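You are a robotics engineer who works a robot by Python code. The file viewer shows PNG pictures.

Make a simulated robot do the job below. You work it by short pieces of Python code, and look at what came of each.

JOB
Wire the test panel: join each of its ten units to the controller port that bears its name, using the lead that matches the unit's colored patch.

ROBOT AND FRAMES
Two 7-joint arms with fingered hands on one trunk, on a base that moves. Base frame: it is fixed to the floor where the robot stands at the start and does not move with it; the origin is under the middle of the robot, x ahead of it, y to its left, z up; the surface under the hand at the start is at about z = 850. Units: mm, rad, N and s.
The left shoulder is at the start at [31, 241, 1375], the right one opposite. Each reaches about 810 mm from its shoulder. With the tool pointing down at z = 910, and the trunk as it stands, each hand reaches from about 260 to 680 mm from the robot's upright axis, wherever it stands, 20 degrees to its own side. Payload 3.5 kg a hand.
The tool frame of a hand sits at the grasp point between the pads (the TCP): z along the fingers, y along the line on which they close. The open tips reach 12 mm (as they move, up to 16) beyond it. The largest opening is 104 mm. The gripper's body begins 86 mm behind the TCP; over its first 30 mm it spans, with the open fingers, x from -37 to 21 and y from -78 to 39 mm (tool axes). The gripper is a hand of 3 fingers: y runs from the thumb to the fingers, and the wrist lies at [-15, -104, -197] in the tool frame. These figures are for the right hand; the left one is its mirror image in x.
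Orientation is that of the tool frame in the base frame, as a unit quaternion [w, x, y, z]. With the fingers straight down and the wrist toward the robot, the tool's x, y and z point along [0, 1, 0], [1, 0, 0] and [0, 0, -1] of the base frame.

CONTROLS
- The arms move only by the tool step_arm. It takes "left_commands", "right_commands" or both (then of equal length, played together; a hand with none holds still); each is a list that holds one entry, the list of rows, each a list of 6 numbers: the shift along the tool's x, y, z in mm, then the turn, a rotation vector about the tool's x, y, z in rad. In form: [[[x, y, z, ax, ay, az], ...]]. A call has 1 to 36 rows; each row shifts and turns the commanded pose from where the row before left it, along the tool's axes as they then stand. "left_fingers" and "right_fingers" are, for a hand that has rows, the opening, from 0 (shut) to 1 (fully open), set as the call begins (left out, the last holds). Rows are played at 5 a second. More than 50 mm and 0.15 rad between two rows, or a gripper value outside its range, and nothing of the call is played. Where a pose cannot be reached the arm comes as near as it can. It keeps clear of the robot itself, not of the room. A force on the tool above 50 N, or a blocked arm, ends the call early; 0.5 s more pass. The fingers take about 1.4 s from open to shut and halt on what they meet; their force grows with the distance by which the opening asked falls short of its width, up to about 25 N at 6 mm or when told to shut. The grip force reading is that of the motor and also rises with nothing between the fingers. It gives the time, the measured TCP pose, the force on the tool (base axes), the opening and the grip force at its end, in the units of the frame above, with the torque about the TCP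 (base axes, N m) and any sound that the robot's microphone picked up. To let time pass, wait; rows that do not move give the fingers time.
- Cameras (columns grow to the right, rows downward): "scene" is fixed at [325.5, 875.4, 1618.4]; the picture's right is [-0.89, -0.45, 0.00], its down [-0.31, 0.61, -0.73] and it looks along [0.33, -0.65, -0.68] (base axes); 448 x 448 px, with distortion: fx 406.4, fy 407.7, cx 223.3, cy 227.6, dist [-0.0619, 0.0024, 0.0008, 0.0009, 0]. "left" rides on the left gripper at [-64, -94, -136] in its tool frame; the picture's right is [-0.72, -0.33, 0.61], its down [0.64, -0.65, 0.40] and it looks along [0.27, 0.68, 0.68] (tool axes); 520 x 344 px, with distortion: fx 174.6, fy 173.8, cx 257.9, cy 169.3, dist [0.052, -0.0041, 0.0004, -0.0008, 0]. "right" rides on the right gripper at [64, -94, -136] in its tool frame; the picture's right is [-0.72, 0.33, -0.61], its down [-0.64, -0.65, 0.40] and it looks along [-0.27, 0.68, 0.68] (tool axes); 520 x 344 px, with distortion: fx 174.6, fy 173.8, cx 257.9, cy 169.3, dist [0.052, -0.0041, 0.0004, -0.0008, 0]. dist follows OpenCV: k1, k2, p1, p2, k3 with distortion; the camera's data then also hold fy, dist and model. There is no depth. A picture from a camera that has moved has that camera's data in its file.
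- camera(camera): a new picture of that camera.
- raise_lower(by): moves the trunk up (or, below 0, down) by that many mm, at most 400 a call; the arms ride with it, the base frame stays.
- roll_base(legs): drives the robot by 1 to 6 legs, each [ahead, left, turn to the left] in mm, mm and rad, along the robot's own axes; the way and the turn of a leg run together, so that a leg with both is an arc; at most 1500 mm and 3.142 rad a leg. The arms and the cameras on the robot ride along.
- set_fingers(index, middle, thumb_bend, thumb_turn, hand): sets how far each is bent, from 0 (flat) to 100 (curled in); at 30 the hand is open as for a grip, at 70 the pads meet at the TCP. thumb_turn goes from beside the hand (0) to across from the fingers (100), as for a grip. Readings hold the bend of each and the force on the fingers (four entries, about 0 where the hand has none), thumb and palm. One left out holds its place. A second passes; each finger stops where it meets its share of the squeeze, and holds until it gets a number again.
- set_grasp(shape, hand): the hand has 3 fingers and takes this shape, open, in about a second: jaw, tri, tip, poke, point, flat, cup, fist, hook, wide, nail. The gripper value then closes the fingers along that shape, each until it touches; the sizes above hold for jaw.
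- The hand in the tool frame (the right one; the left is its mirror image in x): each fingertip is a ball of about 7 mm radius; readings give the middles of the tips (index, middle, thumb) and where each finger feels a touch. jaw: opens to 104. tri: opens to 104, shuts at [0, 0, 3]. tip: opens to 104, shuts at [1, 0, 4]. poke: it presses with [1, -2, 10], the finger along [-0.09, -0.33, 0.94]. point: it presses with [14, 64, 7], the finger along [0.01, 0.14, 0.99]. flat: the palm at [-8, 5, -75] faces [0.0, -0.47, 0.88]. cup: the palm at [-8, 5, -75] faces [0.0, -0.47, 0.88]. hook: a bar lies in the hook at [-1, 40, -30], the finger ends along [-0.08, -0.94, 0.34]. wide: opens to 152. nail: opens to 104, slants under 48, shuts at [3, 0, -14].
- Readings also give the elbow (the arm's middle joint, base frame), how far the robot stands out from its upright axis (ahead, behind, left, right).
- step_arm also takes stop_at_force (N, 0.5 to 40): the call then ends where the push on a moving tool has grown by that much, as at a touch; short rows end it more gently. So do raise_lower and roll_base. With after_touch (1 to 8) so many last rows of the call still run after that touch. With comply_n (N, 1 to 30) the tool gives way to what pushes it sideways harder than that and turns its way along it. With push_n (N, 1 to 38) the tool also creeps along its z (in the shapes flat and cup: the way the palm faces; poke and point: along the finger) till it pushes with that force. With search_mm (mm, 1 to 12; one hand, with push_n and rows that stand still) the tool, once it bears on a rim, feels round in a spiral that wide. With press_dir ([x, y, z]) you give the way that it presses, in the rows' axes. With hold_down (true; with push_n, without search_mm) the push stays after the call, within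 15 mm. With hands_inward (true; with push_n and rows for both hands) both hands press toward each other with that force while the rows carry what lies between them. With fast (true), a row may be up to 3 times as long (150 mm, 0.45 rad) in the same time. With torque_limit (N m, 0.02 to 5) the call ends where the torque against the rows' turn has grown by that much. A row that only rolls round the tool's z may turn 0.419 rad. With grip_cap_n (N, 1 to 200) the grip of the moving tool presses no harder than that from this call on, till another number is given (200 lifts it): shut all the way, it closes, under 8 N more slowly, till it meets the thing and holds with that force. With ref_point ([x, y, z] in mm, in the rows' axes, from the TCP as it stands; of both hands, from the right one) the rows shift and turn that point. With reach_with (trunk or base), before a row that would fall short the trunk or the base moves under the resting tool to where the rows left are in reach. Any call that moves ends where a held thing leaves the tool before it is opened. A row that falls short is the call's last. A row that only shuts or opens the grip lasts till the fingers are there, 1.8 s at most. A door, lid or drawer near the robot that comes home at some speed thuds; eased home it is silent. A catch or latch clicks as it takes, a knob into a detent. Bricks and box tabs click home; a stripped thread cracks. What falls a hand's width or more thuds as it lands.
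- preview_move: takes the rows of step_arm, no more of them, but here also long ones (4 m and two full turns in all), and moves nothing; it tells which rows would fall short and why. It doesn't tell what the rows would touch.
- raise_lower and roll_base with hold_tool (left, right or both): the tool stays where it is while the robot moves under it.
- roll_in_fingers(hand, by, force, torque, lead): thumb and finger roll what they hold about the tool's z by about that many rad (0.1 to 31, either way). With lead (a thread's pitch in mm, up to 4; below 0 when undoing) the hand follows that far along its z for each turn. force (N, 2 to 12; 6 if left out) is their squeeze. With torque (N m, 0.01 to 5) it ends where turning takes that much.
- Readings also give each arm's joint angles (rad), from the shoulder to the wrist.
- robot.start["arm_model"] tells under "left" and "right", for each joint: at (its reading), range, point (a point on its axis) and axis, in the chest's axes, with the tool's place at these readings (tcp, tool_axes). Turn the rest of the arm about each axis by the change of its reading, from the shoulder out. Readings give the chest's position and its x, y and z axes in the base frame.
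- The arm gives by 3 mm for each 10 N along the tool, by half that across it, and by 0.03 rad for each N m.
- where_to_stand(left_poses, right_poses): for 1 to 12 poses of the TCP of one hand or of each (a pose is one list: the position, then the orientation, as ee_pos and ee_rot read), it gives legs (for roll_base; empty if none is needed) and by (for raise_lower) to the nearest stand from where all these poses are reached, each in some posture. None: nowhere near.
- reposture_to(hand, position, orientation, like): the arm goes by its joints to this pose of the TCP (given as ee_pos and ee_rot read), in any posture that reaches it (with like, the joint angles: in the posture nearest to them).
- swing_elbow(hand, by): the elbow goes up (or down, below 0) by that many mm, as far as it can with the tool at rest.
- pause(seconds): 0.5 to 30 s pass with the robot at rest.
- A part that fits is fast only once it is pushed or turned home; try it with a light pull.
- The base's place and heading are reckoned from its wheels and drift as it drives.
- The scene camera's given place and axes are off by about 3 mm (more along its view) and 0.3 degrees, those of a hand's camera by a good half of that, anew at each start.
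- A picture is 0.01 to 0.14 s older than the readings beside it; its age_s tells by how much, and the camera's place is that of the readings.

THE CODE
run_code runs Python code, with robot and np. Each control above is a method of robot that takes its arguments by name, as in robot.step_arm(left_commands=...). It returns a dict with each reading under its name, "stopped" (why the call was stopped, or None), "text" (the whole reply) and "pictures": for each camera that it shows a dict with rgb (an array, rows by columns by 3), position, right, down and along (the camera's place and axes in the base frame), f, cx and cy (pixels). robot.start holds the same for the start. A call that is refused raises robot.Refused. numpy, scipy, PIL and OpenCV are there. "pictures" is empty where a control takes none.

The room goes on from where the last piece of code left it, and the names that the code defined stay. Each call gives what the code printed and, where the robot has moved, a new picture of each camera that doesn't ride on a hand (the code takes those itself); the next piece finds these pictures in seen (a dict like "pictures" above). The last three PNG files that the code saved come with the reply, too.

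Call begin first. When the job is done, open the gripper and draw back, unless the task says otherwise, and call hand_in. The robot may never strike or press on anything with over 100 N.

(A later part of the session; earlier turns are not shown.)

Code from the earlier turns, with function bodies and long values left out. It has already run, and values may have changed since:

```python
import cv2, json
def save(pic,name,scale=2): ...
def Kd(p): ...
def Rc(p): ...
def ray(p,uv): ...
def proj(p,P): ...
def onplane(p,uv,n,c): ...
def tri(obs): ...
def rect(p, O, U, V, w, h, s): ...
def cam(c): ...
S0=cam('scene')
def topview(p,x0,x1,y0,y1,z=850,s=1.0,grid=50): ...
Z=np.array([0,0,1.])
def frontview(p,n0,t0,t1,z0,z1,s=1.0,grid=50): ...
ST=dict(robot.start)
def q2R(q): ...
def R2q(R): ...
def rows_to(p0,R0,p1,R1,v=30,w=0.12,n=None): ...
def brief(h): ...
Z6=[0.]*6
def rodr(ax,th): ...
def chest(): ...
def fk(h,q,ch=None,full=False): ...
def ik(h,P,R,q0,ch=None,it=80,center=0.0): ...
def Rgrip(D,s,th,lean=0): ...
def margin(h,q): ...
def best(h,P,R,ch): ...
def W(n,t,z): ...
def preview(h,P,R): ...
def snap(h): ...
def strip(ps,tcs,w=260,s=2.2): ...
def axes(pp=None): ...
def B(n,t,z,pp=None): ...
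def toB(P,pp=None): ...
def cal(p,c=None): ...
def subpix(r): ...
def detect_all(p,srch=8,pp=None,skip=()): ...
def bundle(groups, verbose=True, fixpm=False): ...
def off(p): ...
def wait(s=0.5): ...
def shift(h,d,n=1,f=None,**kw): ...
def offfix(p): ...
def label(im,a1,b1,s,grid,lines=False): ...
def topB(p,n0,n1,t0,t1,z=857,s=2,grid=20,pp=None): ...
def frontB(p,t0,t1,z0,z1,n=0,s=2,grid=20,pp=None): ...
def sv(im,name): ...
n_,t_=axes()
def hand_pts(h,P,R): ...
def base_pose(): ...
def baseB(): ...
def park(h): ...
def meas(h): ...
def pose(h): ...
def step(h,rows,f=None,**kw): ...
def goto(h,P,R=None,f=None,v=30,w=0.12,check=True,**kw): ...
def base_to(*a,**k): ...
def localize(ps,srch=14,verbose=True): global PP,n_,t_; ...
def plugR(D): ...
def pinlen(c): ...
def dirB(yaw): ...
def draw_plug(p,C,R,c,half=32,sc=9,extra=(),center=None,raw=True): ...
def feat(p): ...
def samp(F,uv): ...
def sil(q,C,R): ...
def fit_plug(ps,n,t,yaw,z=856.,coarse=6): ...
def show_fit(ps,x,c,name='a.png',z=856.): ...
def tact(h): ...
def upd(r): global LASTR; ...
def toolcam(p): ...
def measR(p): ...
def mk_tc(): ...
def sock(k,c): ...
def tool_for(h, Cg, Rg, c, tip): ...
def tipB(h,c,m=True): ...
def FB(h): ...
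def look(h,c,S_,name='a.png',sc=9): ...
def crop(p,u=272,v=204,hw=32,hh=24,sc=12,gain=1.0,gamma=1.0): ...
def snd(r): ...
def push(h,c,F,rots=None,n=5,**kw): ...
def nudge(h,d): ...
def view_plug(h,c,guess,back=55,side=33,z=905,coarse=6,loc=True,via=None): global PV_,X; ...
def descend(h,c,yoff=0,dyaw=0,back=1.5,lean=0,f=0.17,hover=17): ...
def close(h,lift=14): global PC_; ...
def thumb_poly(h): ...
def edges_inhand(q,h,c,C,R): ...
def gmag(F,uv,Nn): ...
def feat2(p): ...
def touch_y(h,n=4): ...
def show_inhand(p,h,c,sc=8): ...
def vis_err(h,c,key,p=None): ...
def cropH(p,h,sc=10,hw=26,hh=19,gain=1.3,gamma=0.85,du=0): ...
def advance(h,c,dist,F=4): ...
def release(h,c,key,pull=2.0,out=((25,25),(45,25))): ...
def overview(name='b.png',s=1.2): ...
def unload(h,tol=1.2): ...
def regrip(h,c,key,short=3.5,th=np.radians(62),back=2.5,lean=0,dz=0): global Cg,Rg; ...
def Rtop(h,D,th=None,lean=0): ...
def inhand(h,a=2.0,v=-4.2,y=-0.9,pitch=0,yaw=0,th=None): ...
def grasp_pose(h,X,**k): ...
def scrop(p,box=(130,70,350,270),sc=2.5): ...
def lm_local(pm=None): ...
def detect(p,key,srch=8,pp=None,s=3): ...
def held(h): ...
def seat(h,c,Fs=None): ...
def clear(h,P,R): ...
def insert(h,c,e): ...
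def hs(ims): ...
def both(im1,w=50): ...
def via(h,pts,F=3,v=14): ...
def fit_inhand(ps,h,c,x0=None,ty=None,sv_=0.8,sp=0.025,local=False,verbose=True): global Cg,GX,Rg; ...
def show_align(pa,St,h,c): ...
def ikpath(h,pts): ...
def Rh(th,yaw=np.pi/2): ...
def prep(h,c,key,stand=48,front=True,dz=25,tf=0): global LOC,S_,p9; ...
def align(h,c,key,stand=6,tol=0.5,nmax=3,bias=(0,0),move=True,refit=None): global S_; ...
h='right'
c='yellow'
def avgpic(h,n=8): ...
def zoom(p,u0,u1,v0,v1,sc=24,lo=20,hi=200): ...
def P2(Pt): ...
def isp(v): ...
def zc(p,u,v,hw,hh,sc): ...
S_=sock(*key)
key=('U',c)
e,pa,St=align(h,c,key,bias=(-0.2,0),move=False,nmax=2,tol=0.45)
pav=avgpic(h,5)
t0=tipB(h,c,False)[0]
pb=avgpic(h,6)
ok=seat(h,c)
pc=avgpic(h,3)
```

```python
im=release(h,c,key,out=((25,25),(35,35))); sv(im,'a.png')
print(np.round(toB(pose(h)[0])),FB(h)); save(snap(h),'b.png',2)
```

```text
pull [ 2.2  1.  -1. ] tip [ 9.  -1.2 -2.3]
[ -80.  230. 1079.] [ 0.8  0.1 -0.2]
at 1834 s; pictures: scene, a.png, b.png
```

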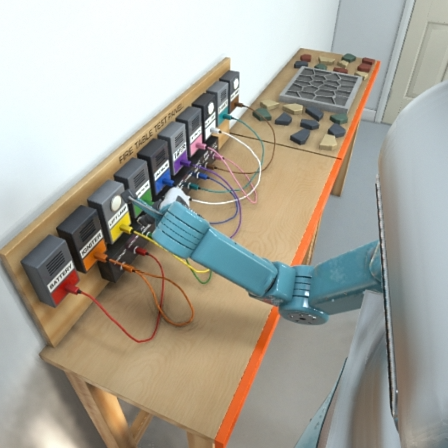

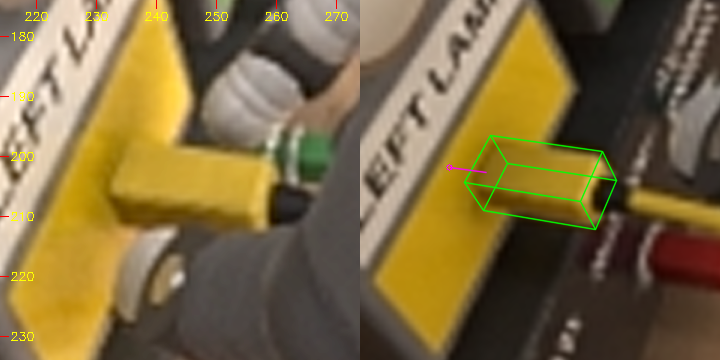

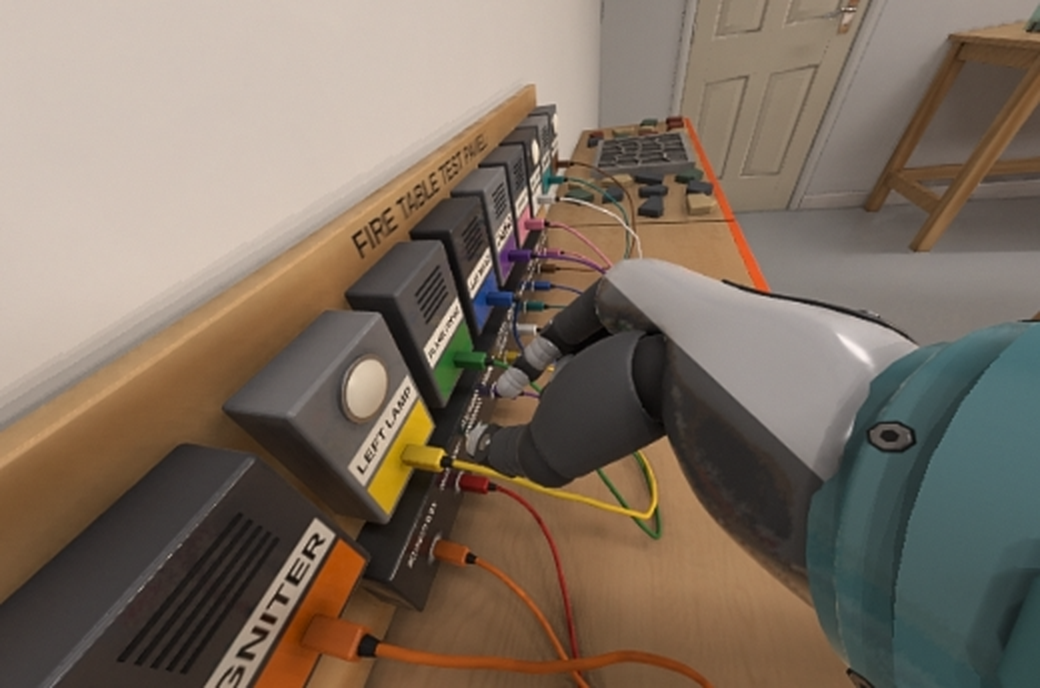

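```python
goto(h,B(-125,240,1125),Rtop(h,n_),v=15,stop_at_force=4)
INS=[]
goto(h,B(-120,300,1125),None,v=20,stop_at_force=4); INS.append(snap(h))
goto(h,B(-120,230,1125),None,v=20,stop_at_force=4); INS.append(snap(h))
for tb in (420,290,160,30):
    r=base_to(tb,-620); wait(0.5); INS.append(snap(h)); print(np.round(toB(pose(h)[0])),FB(h),snd(r))
def cr(p): return cv2.resize(p['rgb'][70:344,20:330],None,fx=2,fy=2,interpolation=cv2.INTER_CUBIC)
sv(hs([cr(INS[0]),cr(INS[1])]),'a.png'); sv(hs([cr(INS[2]),cr(INS[3])]),'b.png'); sv(hs([cr(INS[4]),cr(INS[5])]),'c.png')
```

```text
base [-6.16893e+02  4.16533e+02  1.00000e-03] None
[-114.   96. 1126.] [-0.2 -0.1 -0. ] []
base [-6.22817e+02  2.97808e+02 -3.00000e-03] None
[-119.  -26. 1127.] [-0.3  0.2 -0.2] []
base [-6.17541e+02  1.58212e+02 -2.00000e-03] None
[-116. -163. 1125.] [ 0.1 -0.1 -0.1] []
base [-621.708   36.087    0.   ] None
[-117. -286. 1128.] [-0.3 -0.5  0.1] []
at 1851 s; pictures: scene, a.png, b.png, c.png
```

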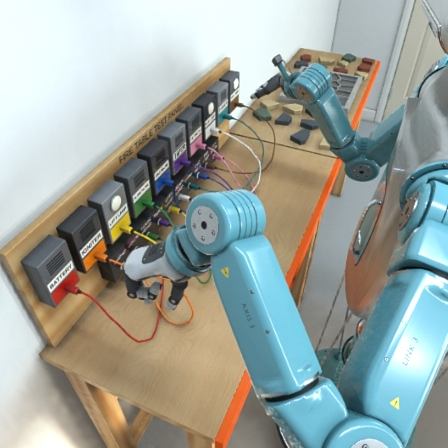

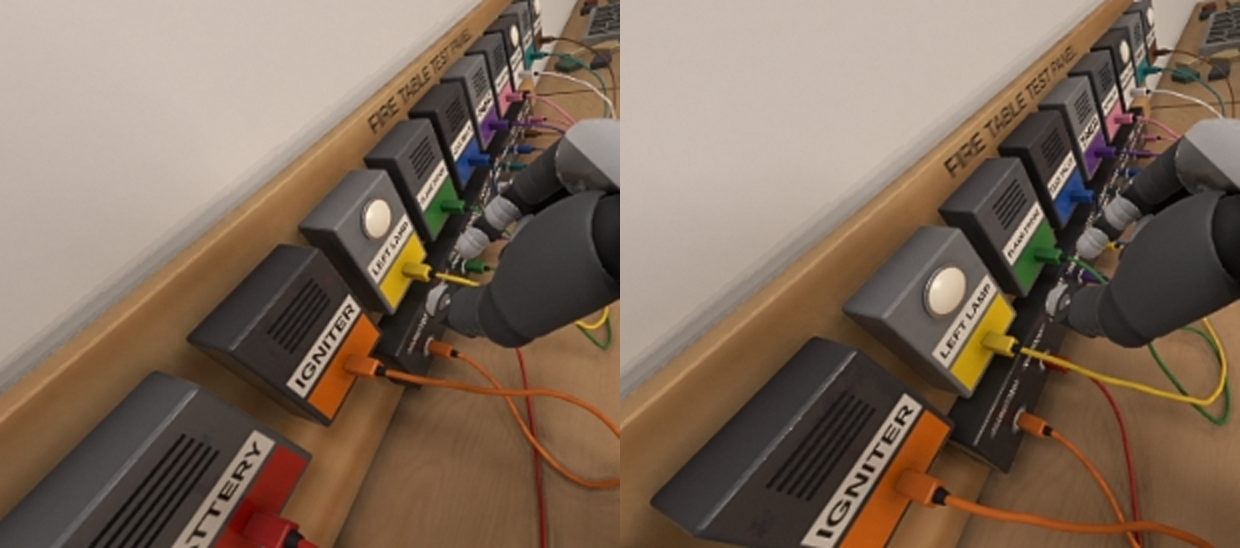

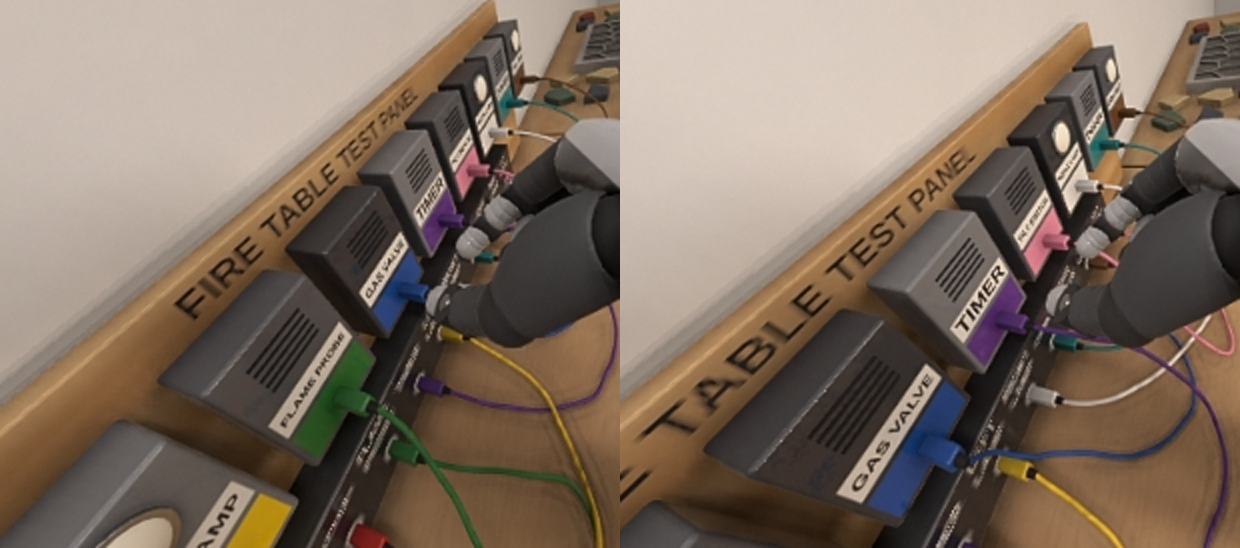

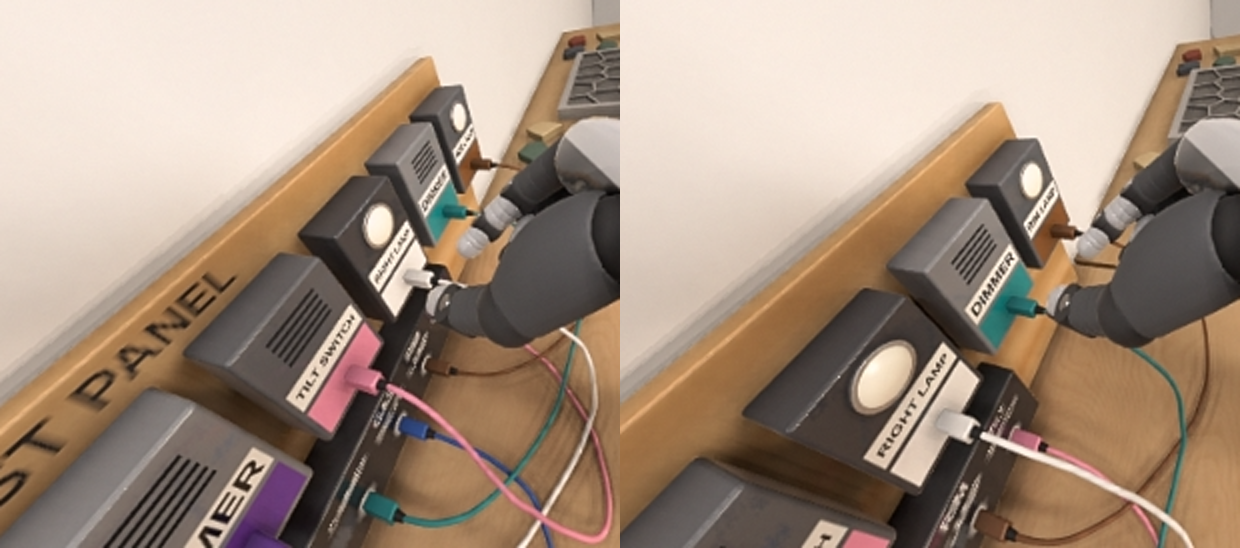

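```python
r=base_to(36,-780)
FR=[]
for tt in (-200,-20):
    try:
        goto(h,B(-300,tt,1090),Rh(75,0.85),v=25,stop_at_force=4); wait(0.5); FR.append(snap(h))
    except RuntimeError as ex: print(ex)
for i,p in enumerate(FR): save(p,'ab'[i]+'.png',2)
```

```text
base [-7.8449e+02  3.7950e+01 -3.0000e-03] None
at 1866 s; pictures: scene, a.png, b.png
```

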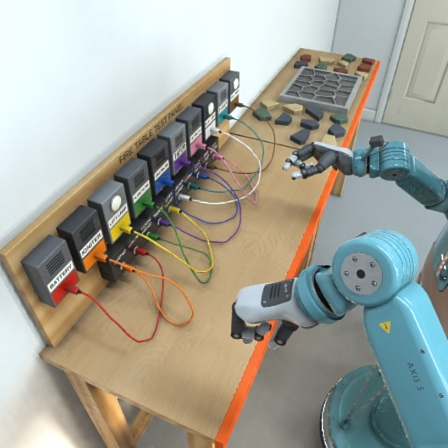

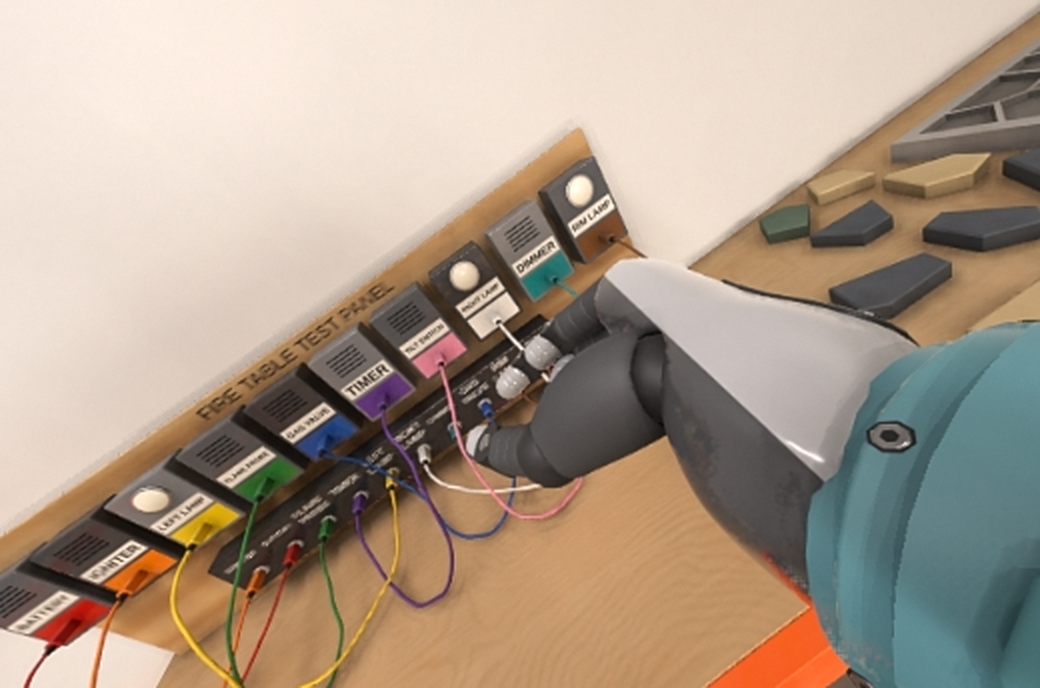

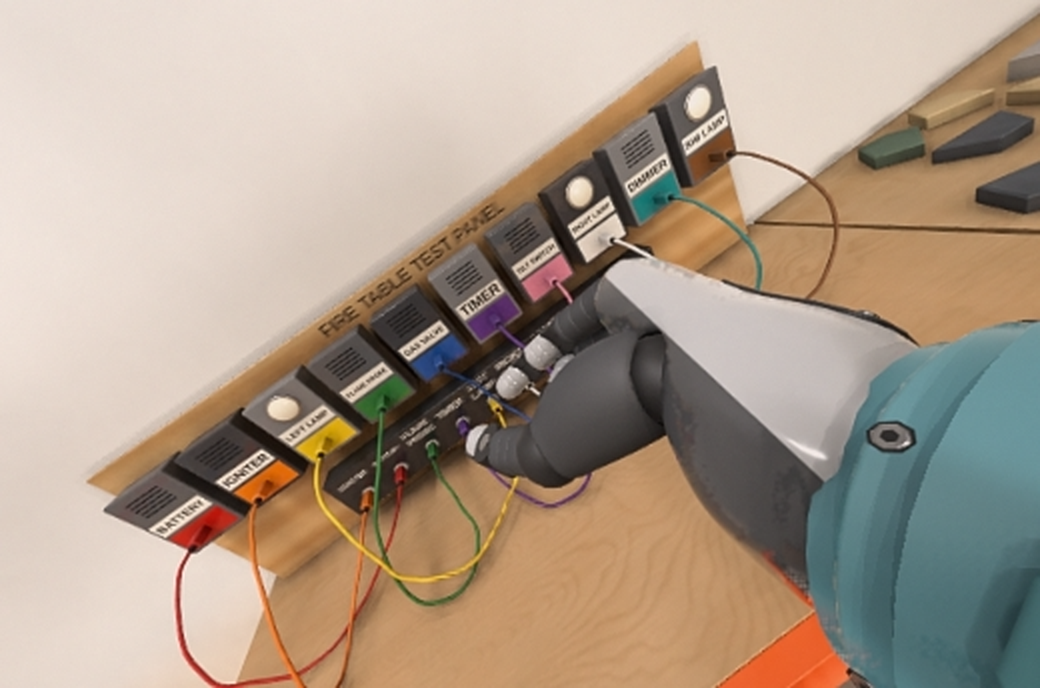

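```python
try:
    goto(h,B(-380,-250,1130),Rh(55,0.85),v=30,stop_at_force=4)
except RuntimeError as ex: print(ex)
step('right',[Z6]*6,f=1.0); step('left',[Z6]*6,f=1.0); wait(2)
for hh in('left','right'): print(hh,np.round(toB(meas(hh)[0])),ST[hh+'_opening'],ST[hh+'_finger forces'])
s=snap('scene'); sv(scrop(s,(10,40,300,360),3),'a.png')
sv(hs([scrop(S0,(230,30,400,170),3),scrop(s,(230,30,400,170),3)]),'b.png')
```

```text
right hand would fall short: row 4, 5, 6, 7, 8, 9 (row 4: joint 4 at its end (1 is at the shoulder); short by 20.0 mm and 0.035 rad; the last pose is in reach with the trunk moved by 100.0 mm; with reach_with the robot looks for a place from which the rows are in reach)
right fingertips at the last pose, as now bent (base frame): [[499.0, -91.0, 1127.0], [455.0, -117.0, 1150.0], [469.0, -71.0, 1128.0]]
left [-389.  435. 1121.] 100.0 [0.0, 0.1, 0.0, 0.0, 0.0, 0.0]
right [-300.  -18. 1090.] 104.1 [0.1, 0.1, 0.1, 0.0, 0.0, 0.0]
at 1873 s; pictures: scene, a.png, b.png
```

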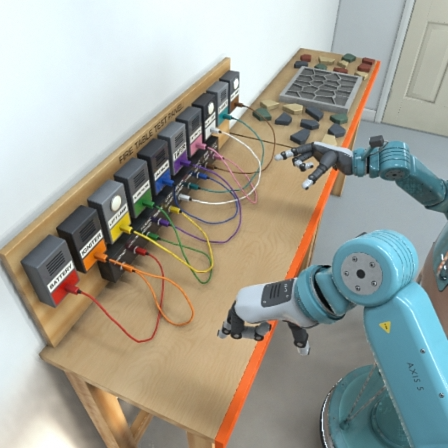

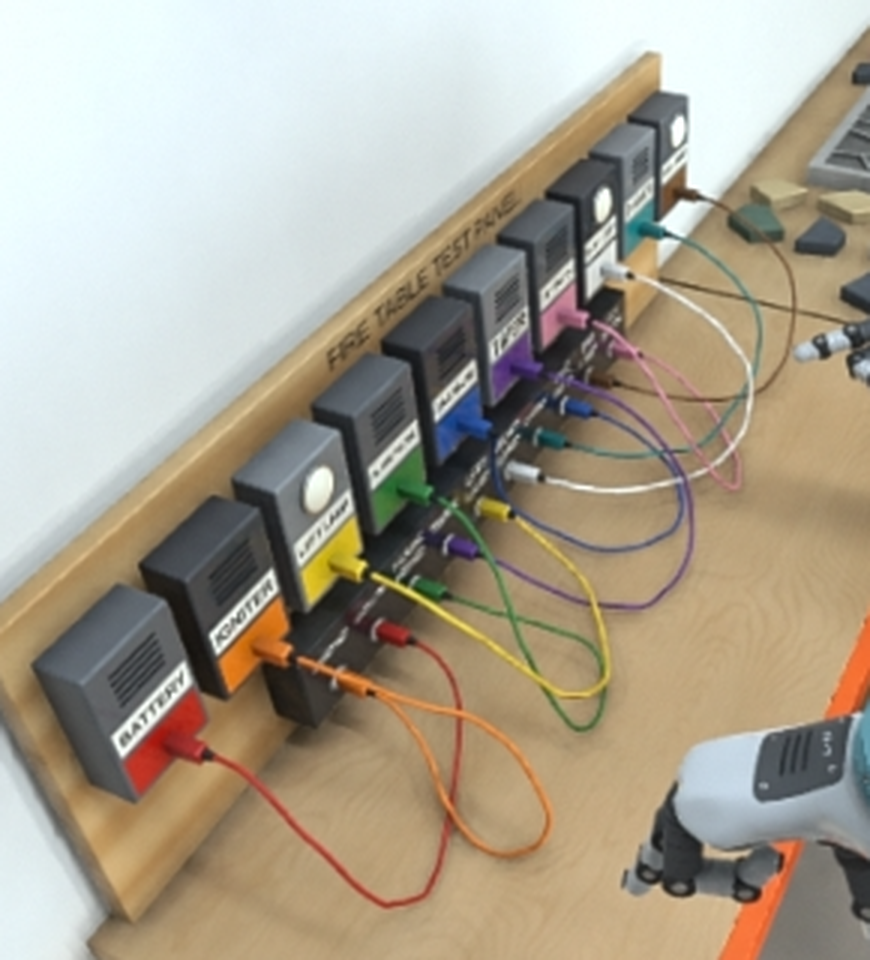

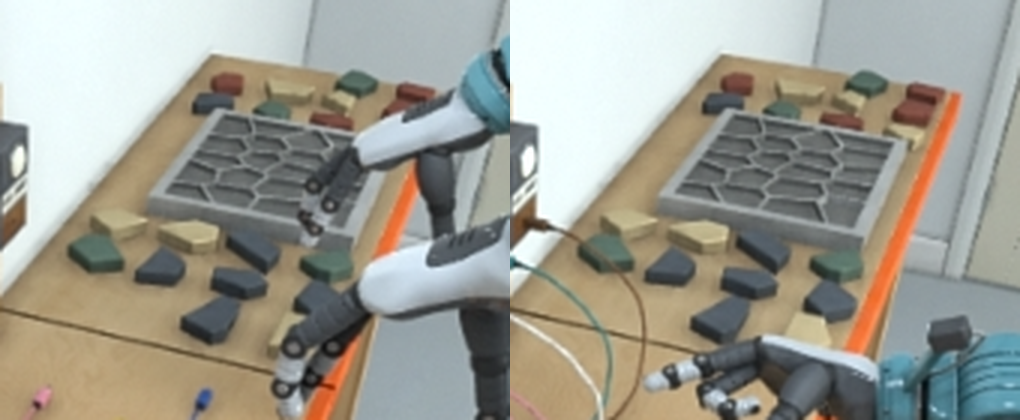

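```python
try:
    goto(h,B(-345,-120,1150),None,v=25,stop_at_force=4)
except RuntimeError as ex: print(ex)
wait(1); print(np.round(toB(meas(h)[0])),FB(h))
```

```text
right hand would fall short: row 4, 5, 6 (row 4: joint 4 at its end (1 is at the shoulder); short by 7.0 mm and 0.0 rad; the last pose is in reach with the trunk moved by 50.0 mm; with reach_with the robot looks for a place from which the rows are in reach)
right fingertips at the last pose, as now bent (base frame): [[555.0, 16.0, 1149.0], [475.0, 12.0, 1154.0], [457.0, 84.0, 1149.0]]
[-300.  -18. 1090.] [-0.  -0.   0.1]
at 1874 s; pictures: scene
```

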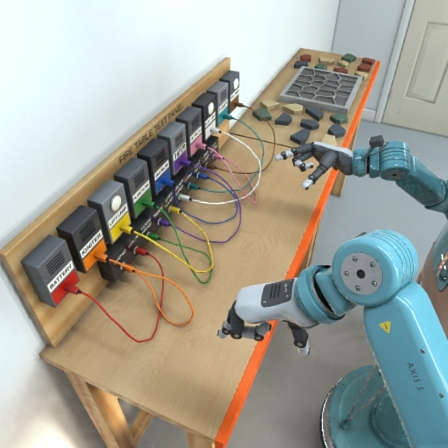

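```python
r=base_to(-40,-845,stop_at_force=5); wait(1)
for hh in('left','right'): print(hh,np.round(toB(meas(hh)[0])),ST[hh+'_opening'])
```

```text
base [-8.3722e+02 -3.8803e+01  6.0000e-03] None
left [-449.  360. 1121.] 100.0
right [-356.  -94. 1088.] 104.1
at 1877 s; pictures: scene
```

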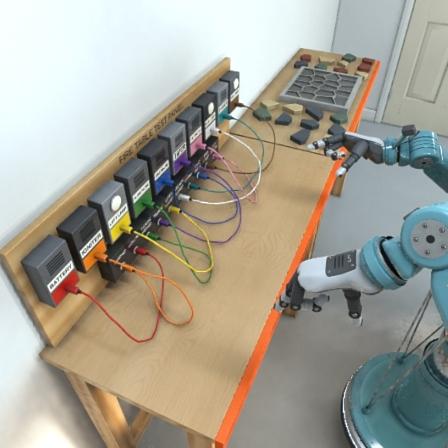

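Request:
hand_in()

```text
Handed in.
```

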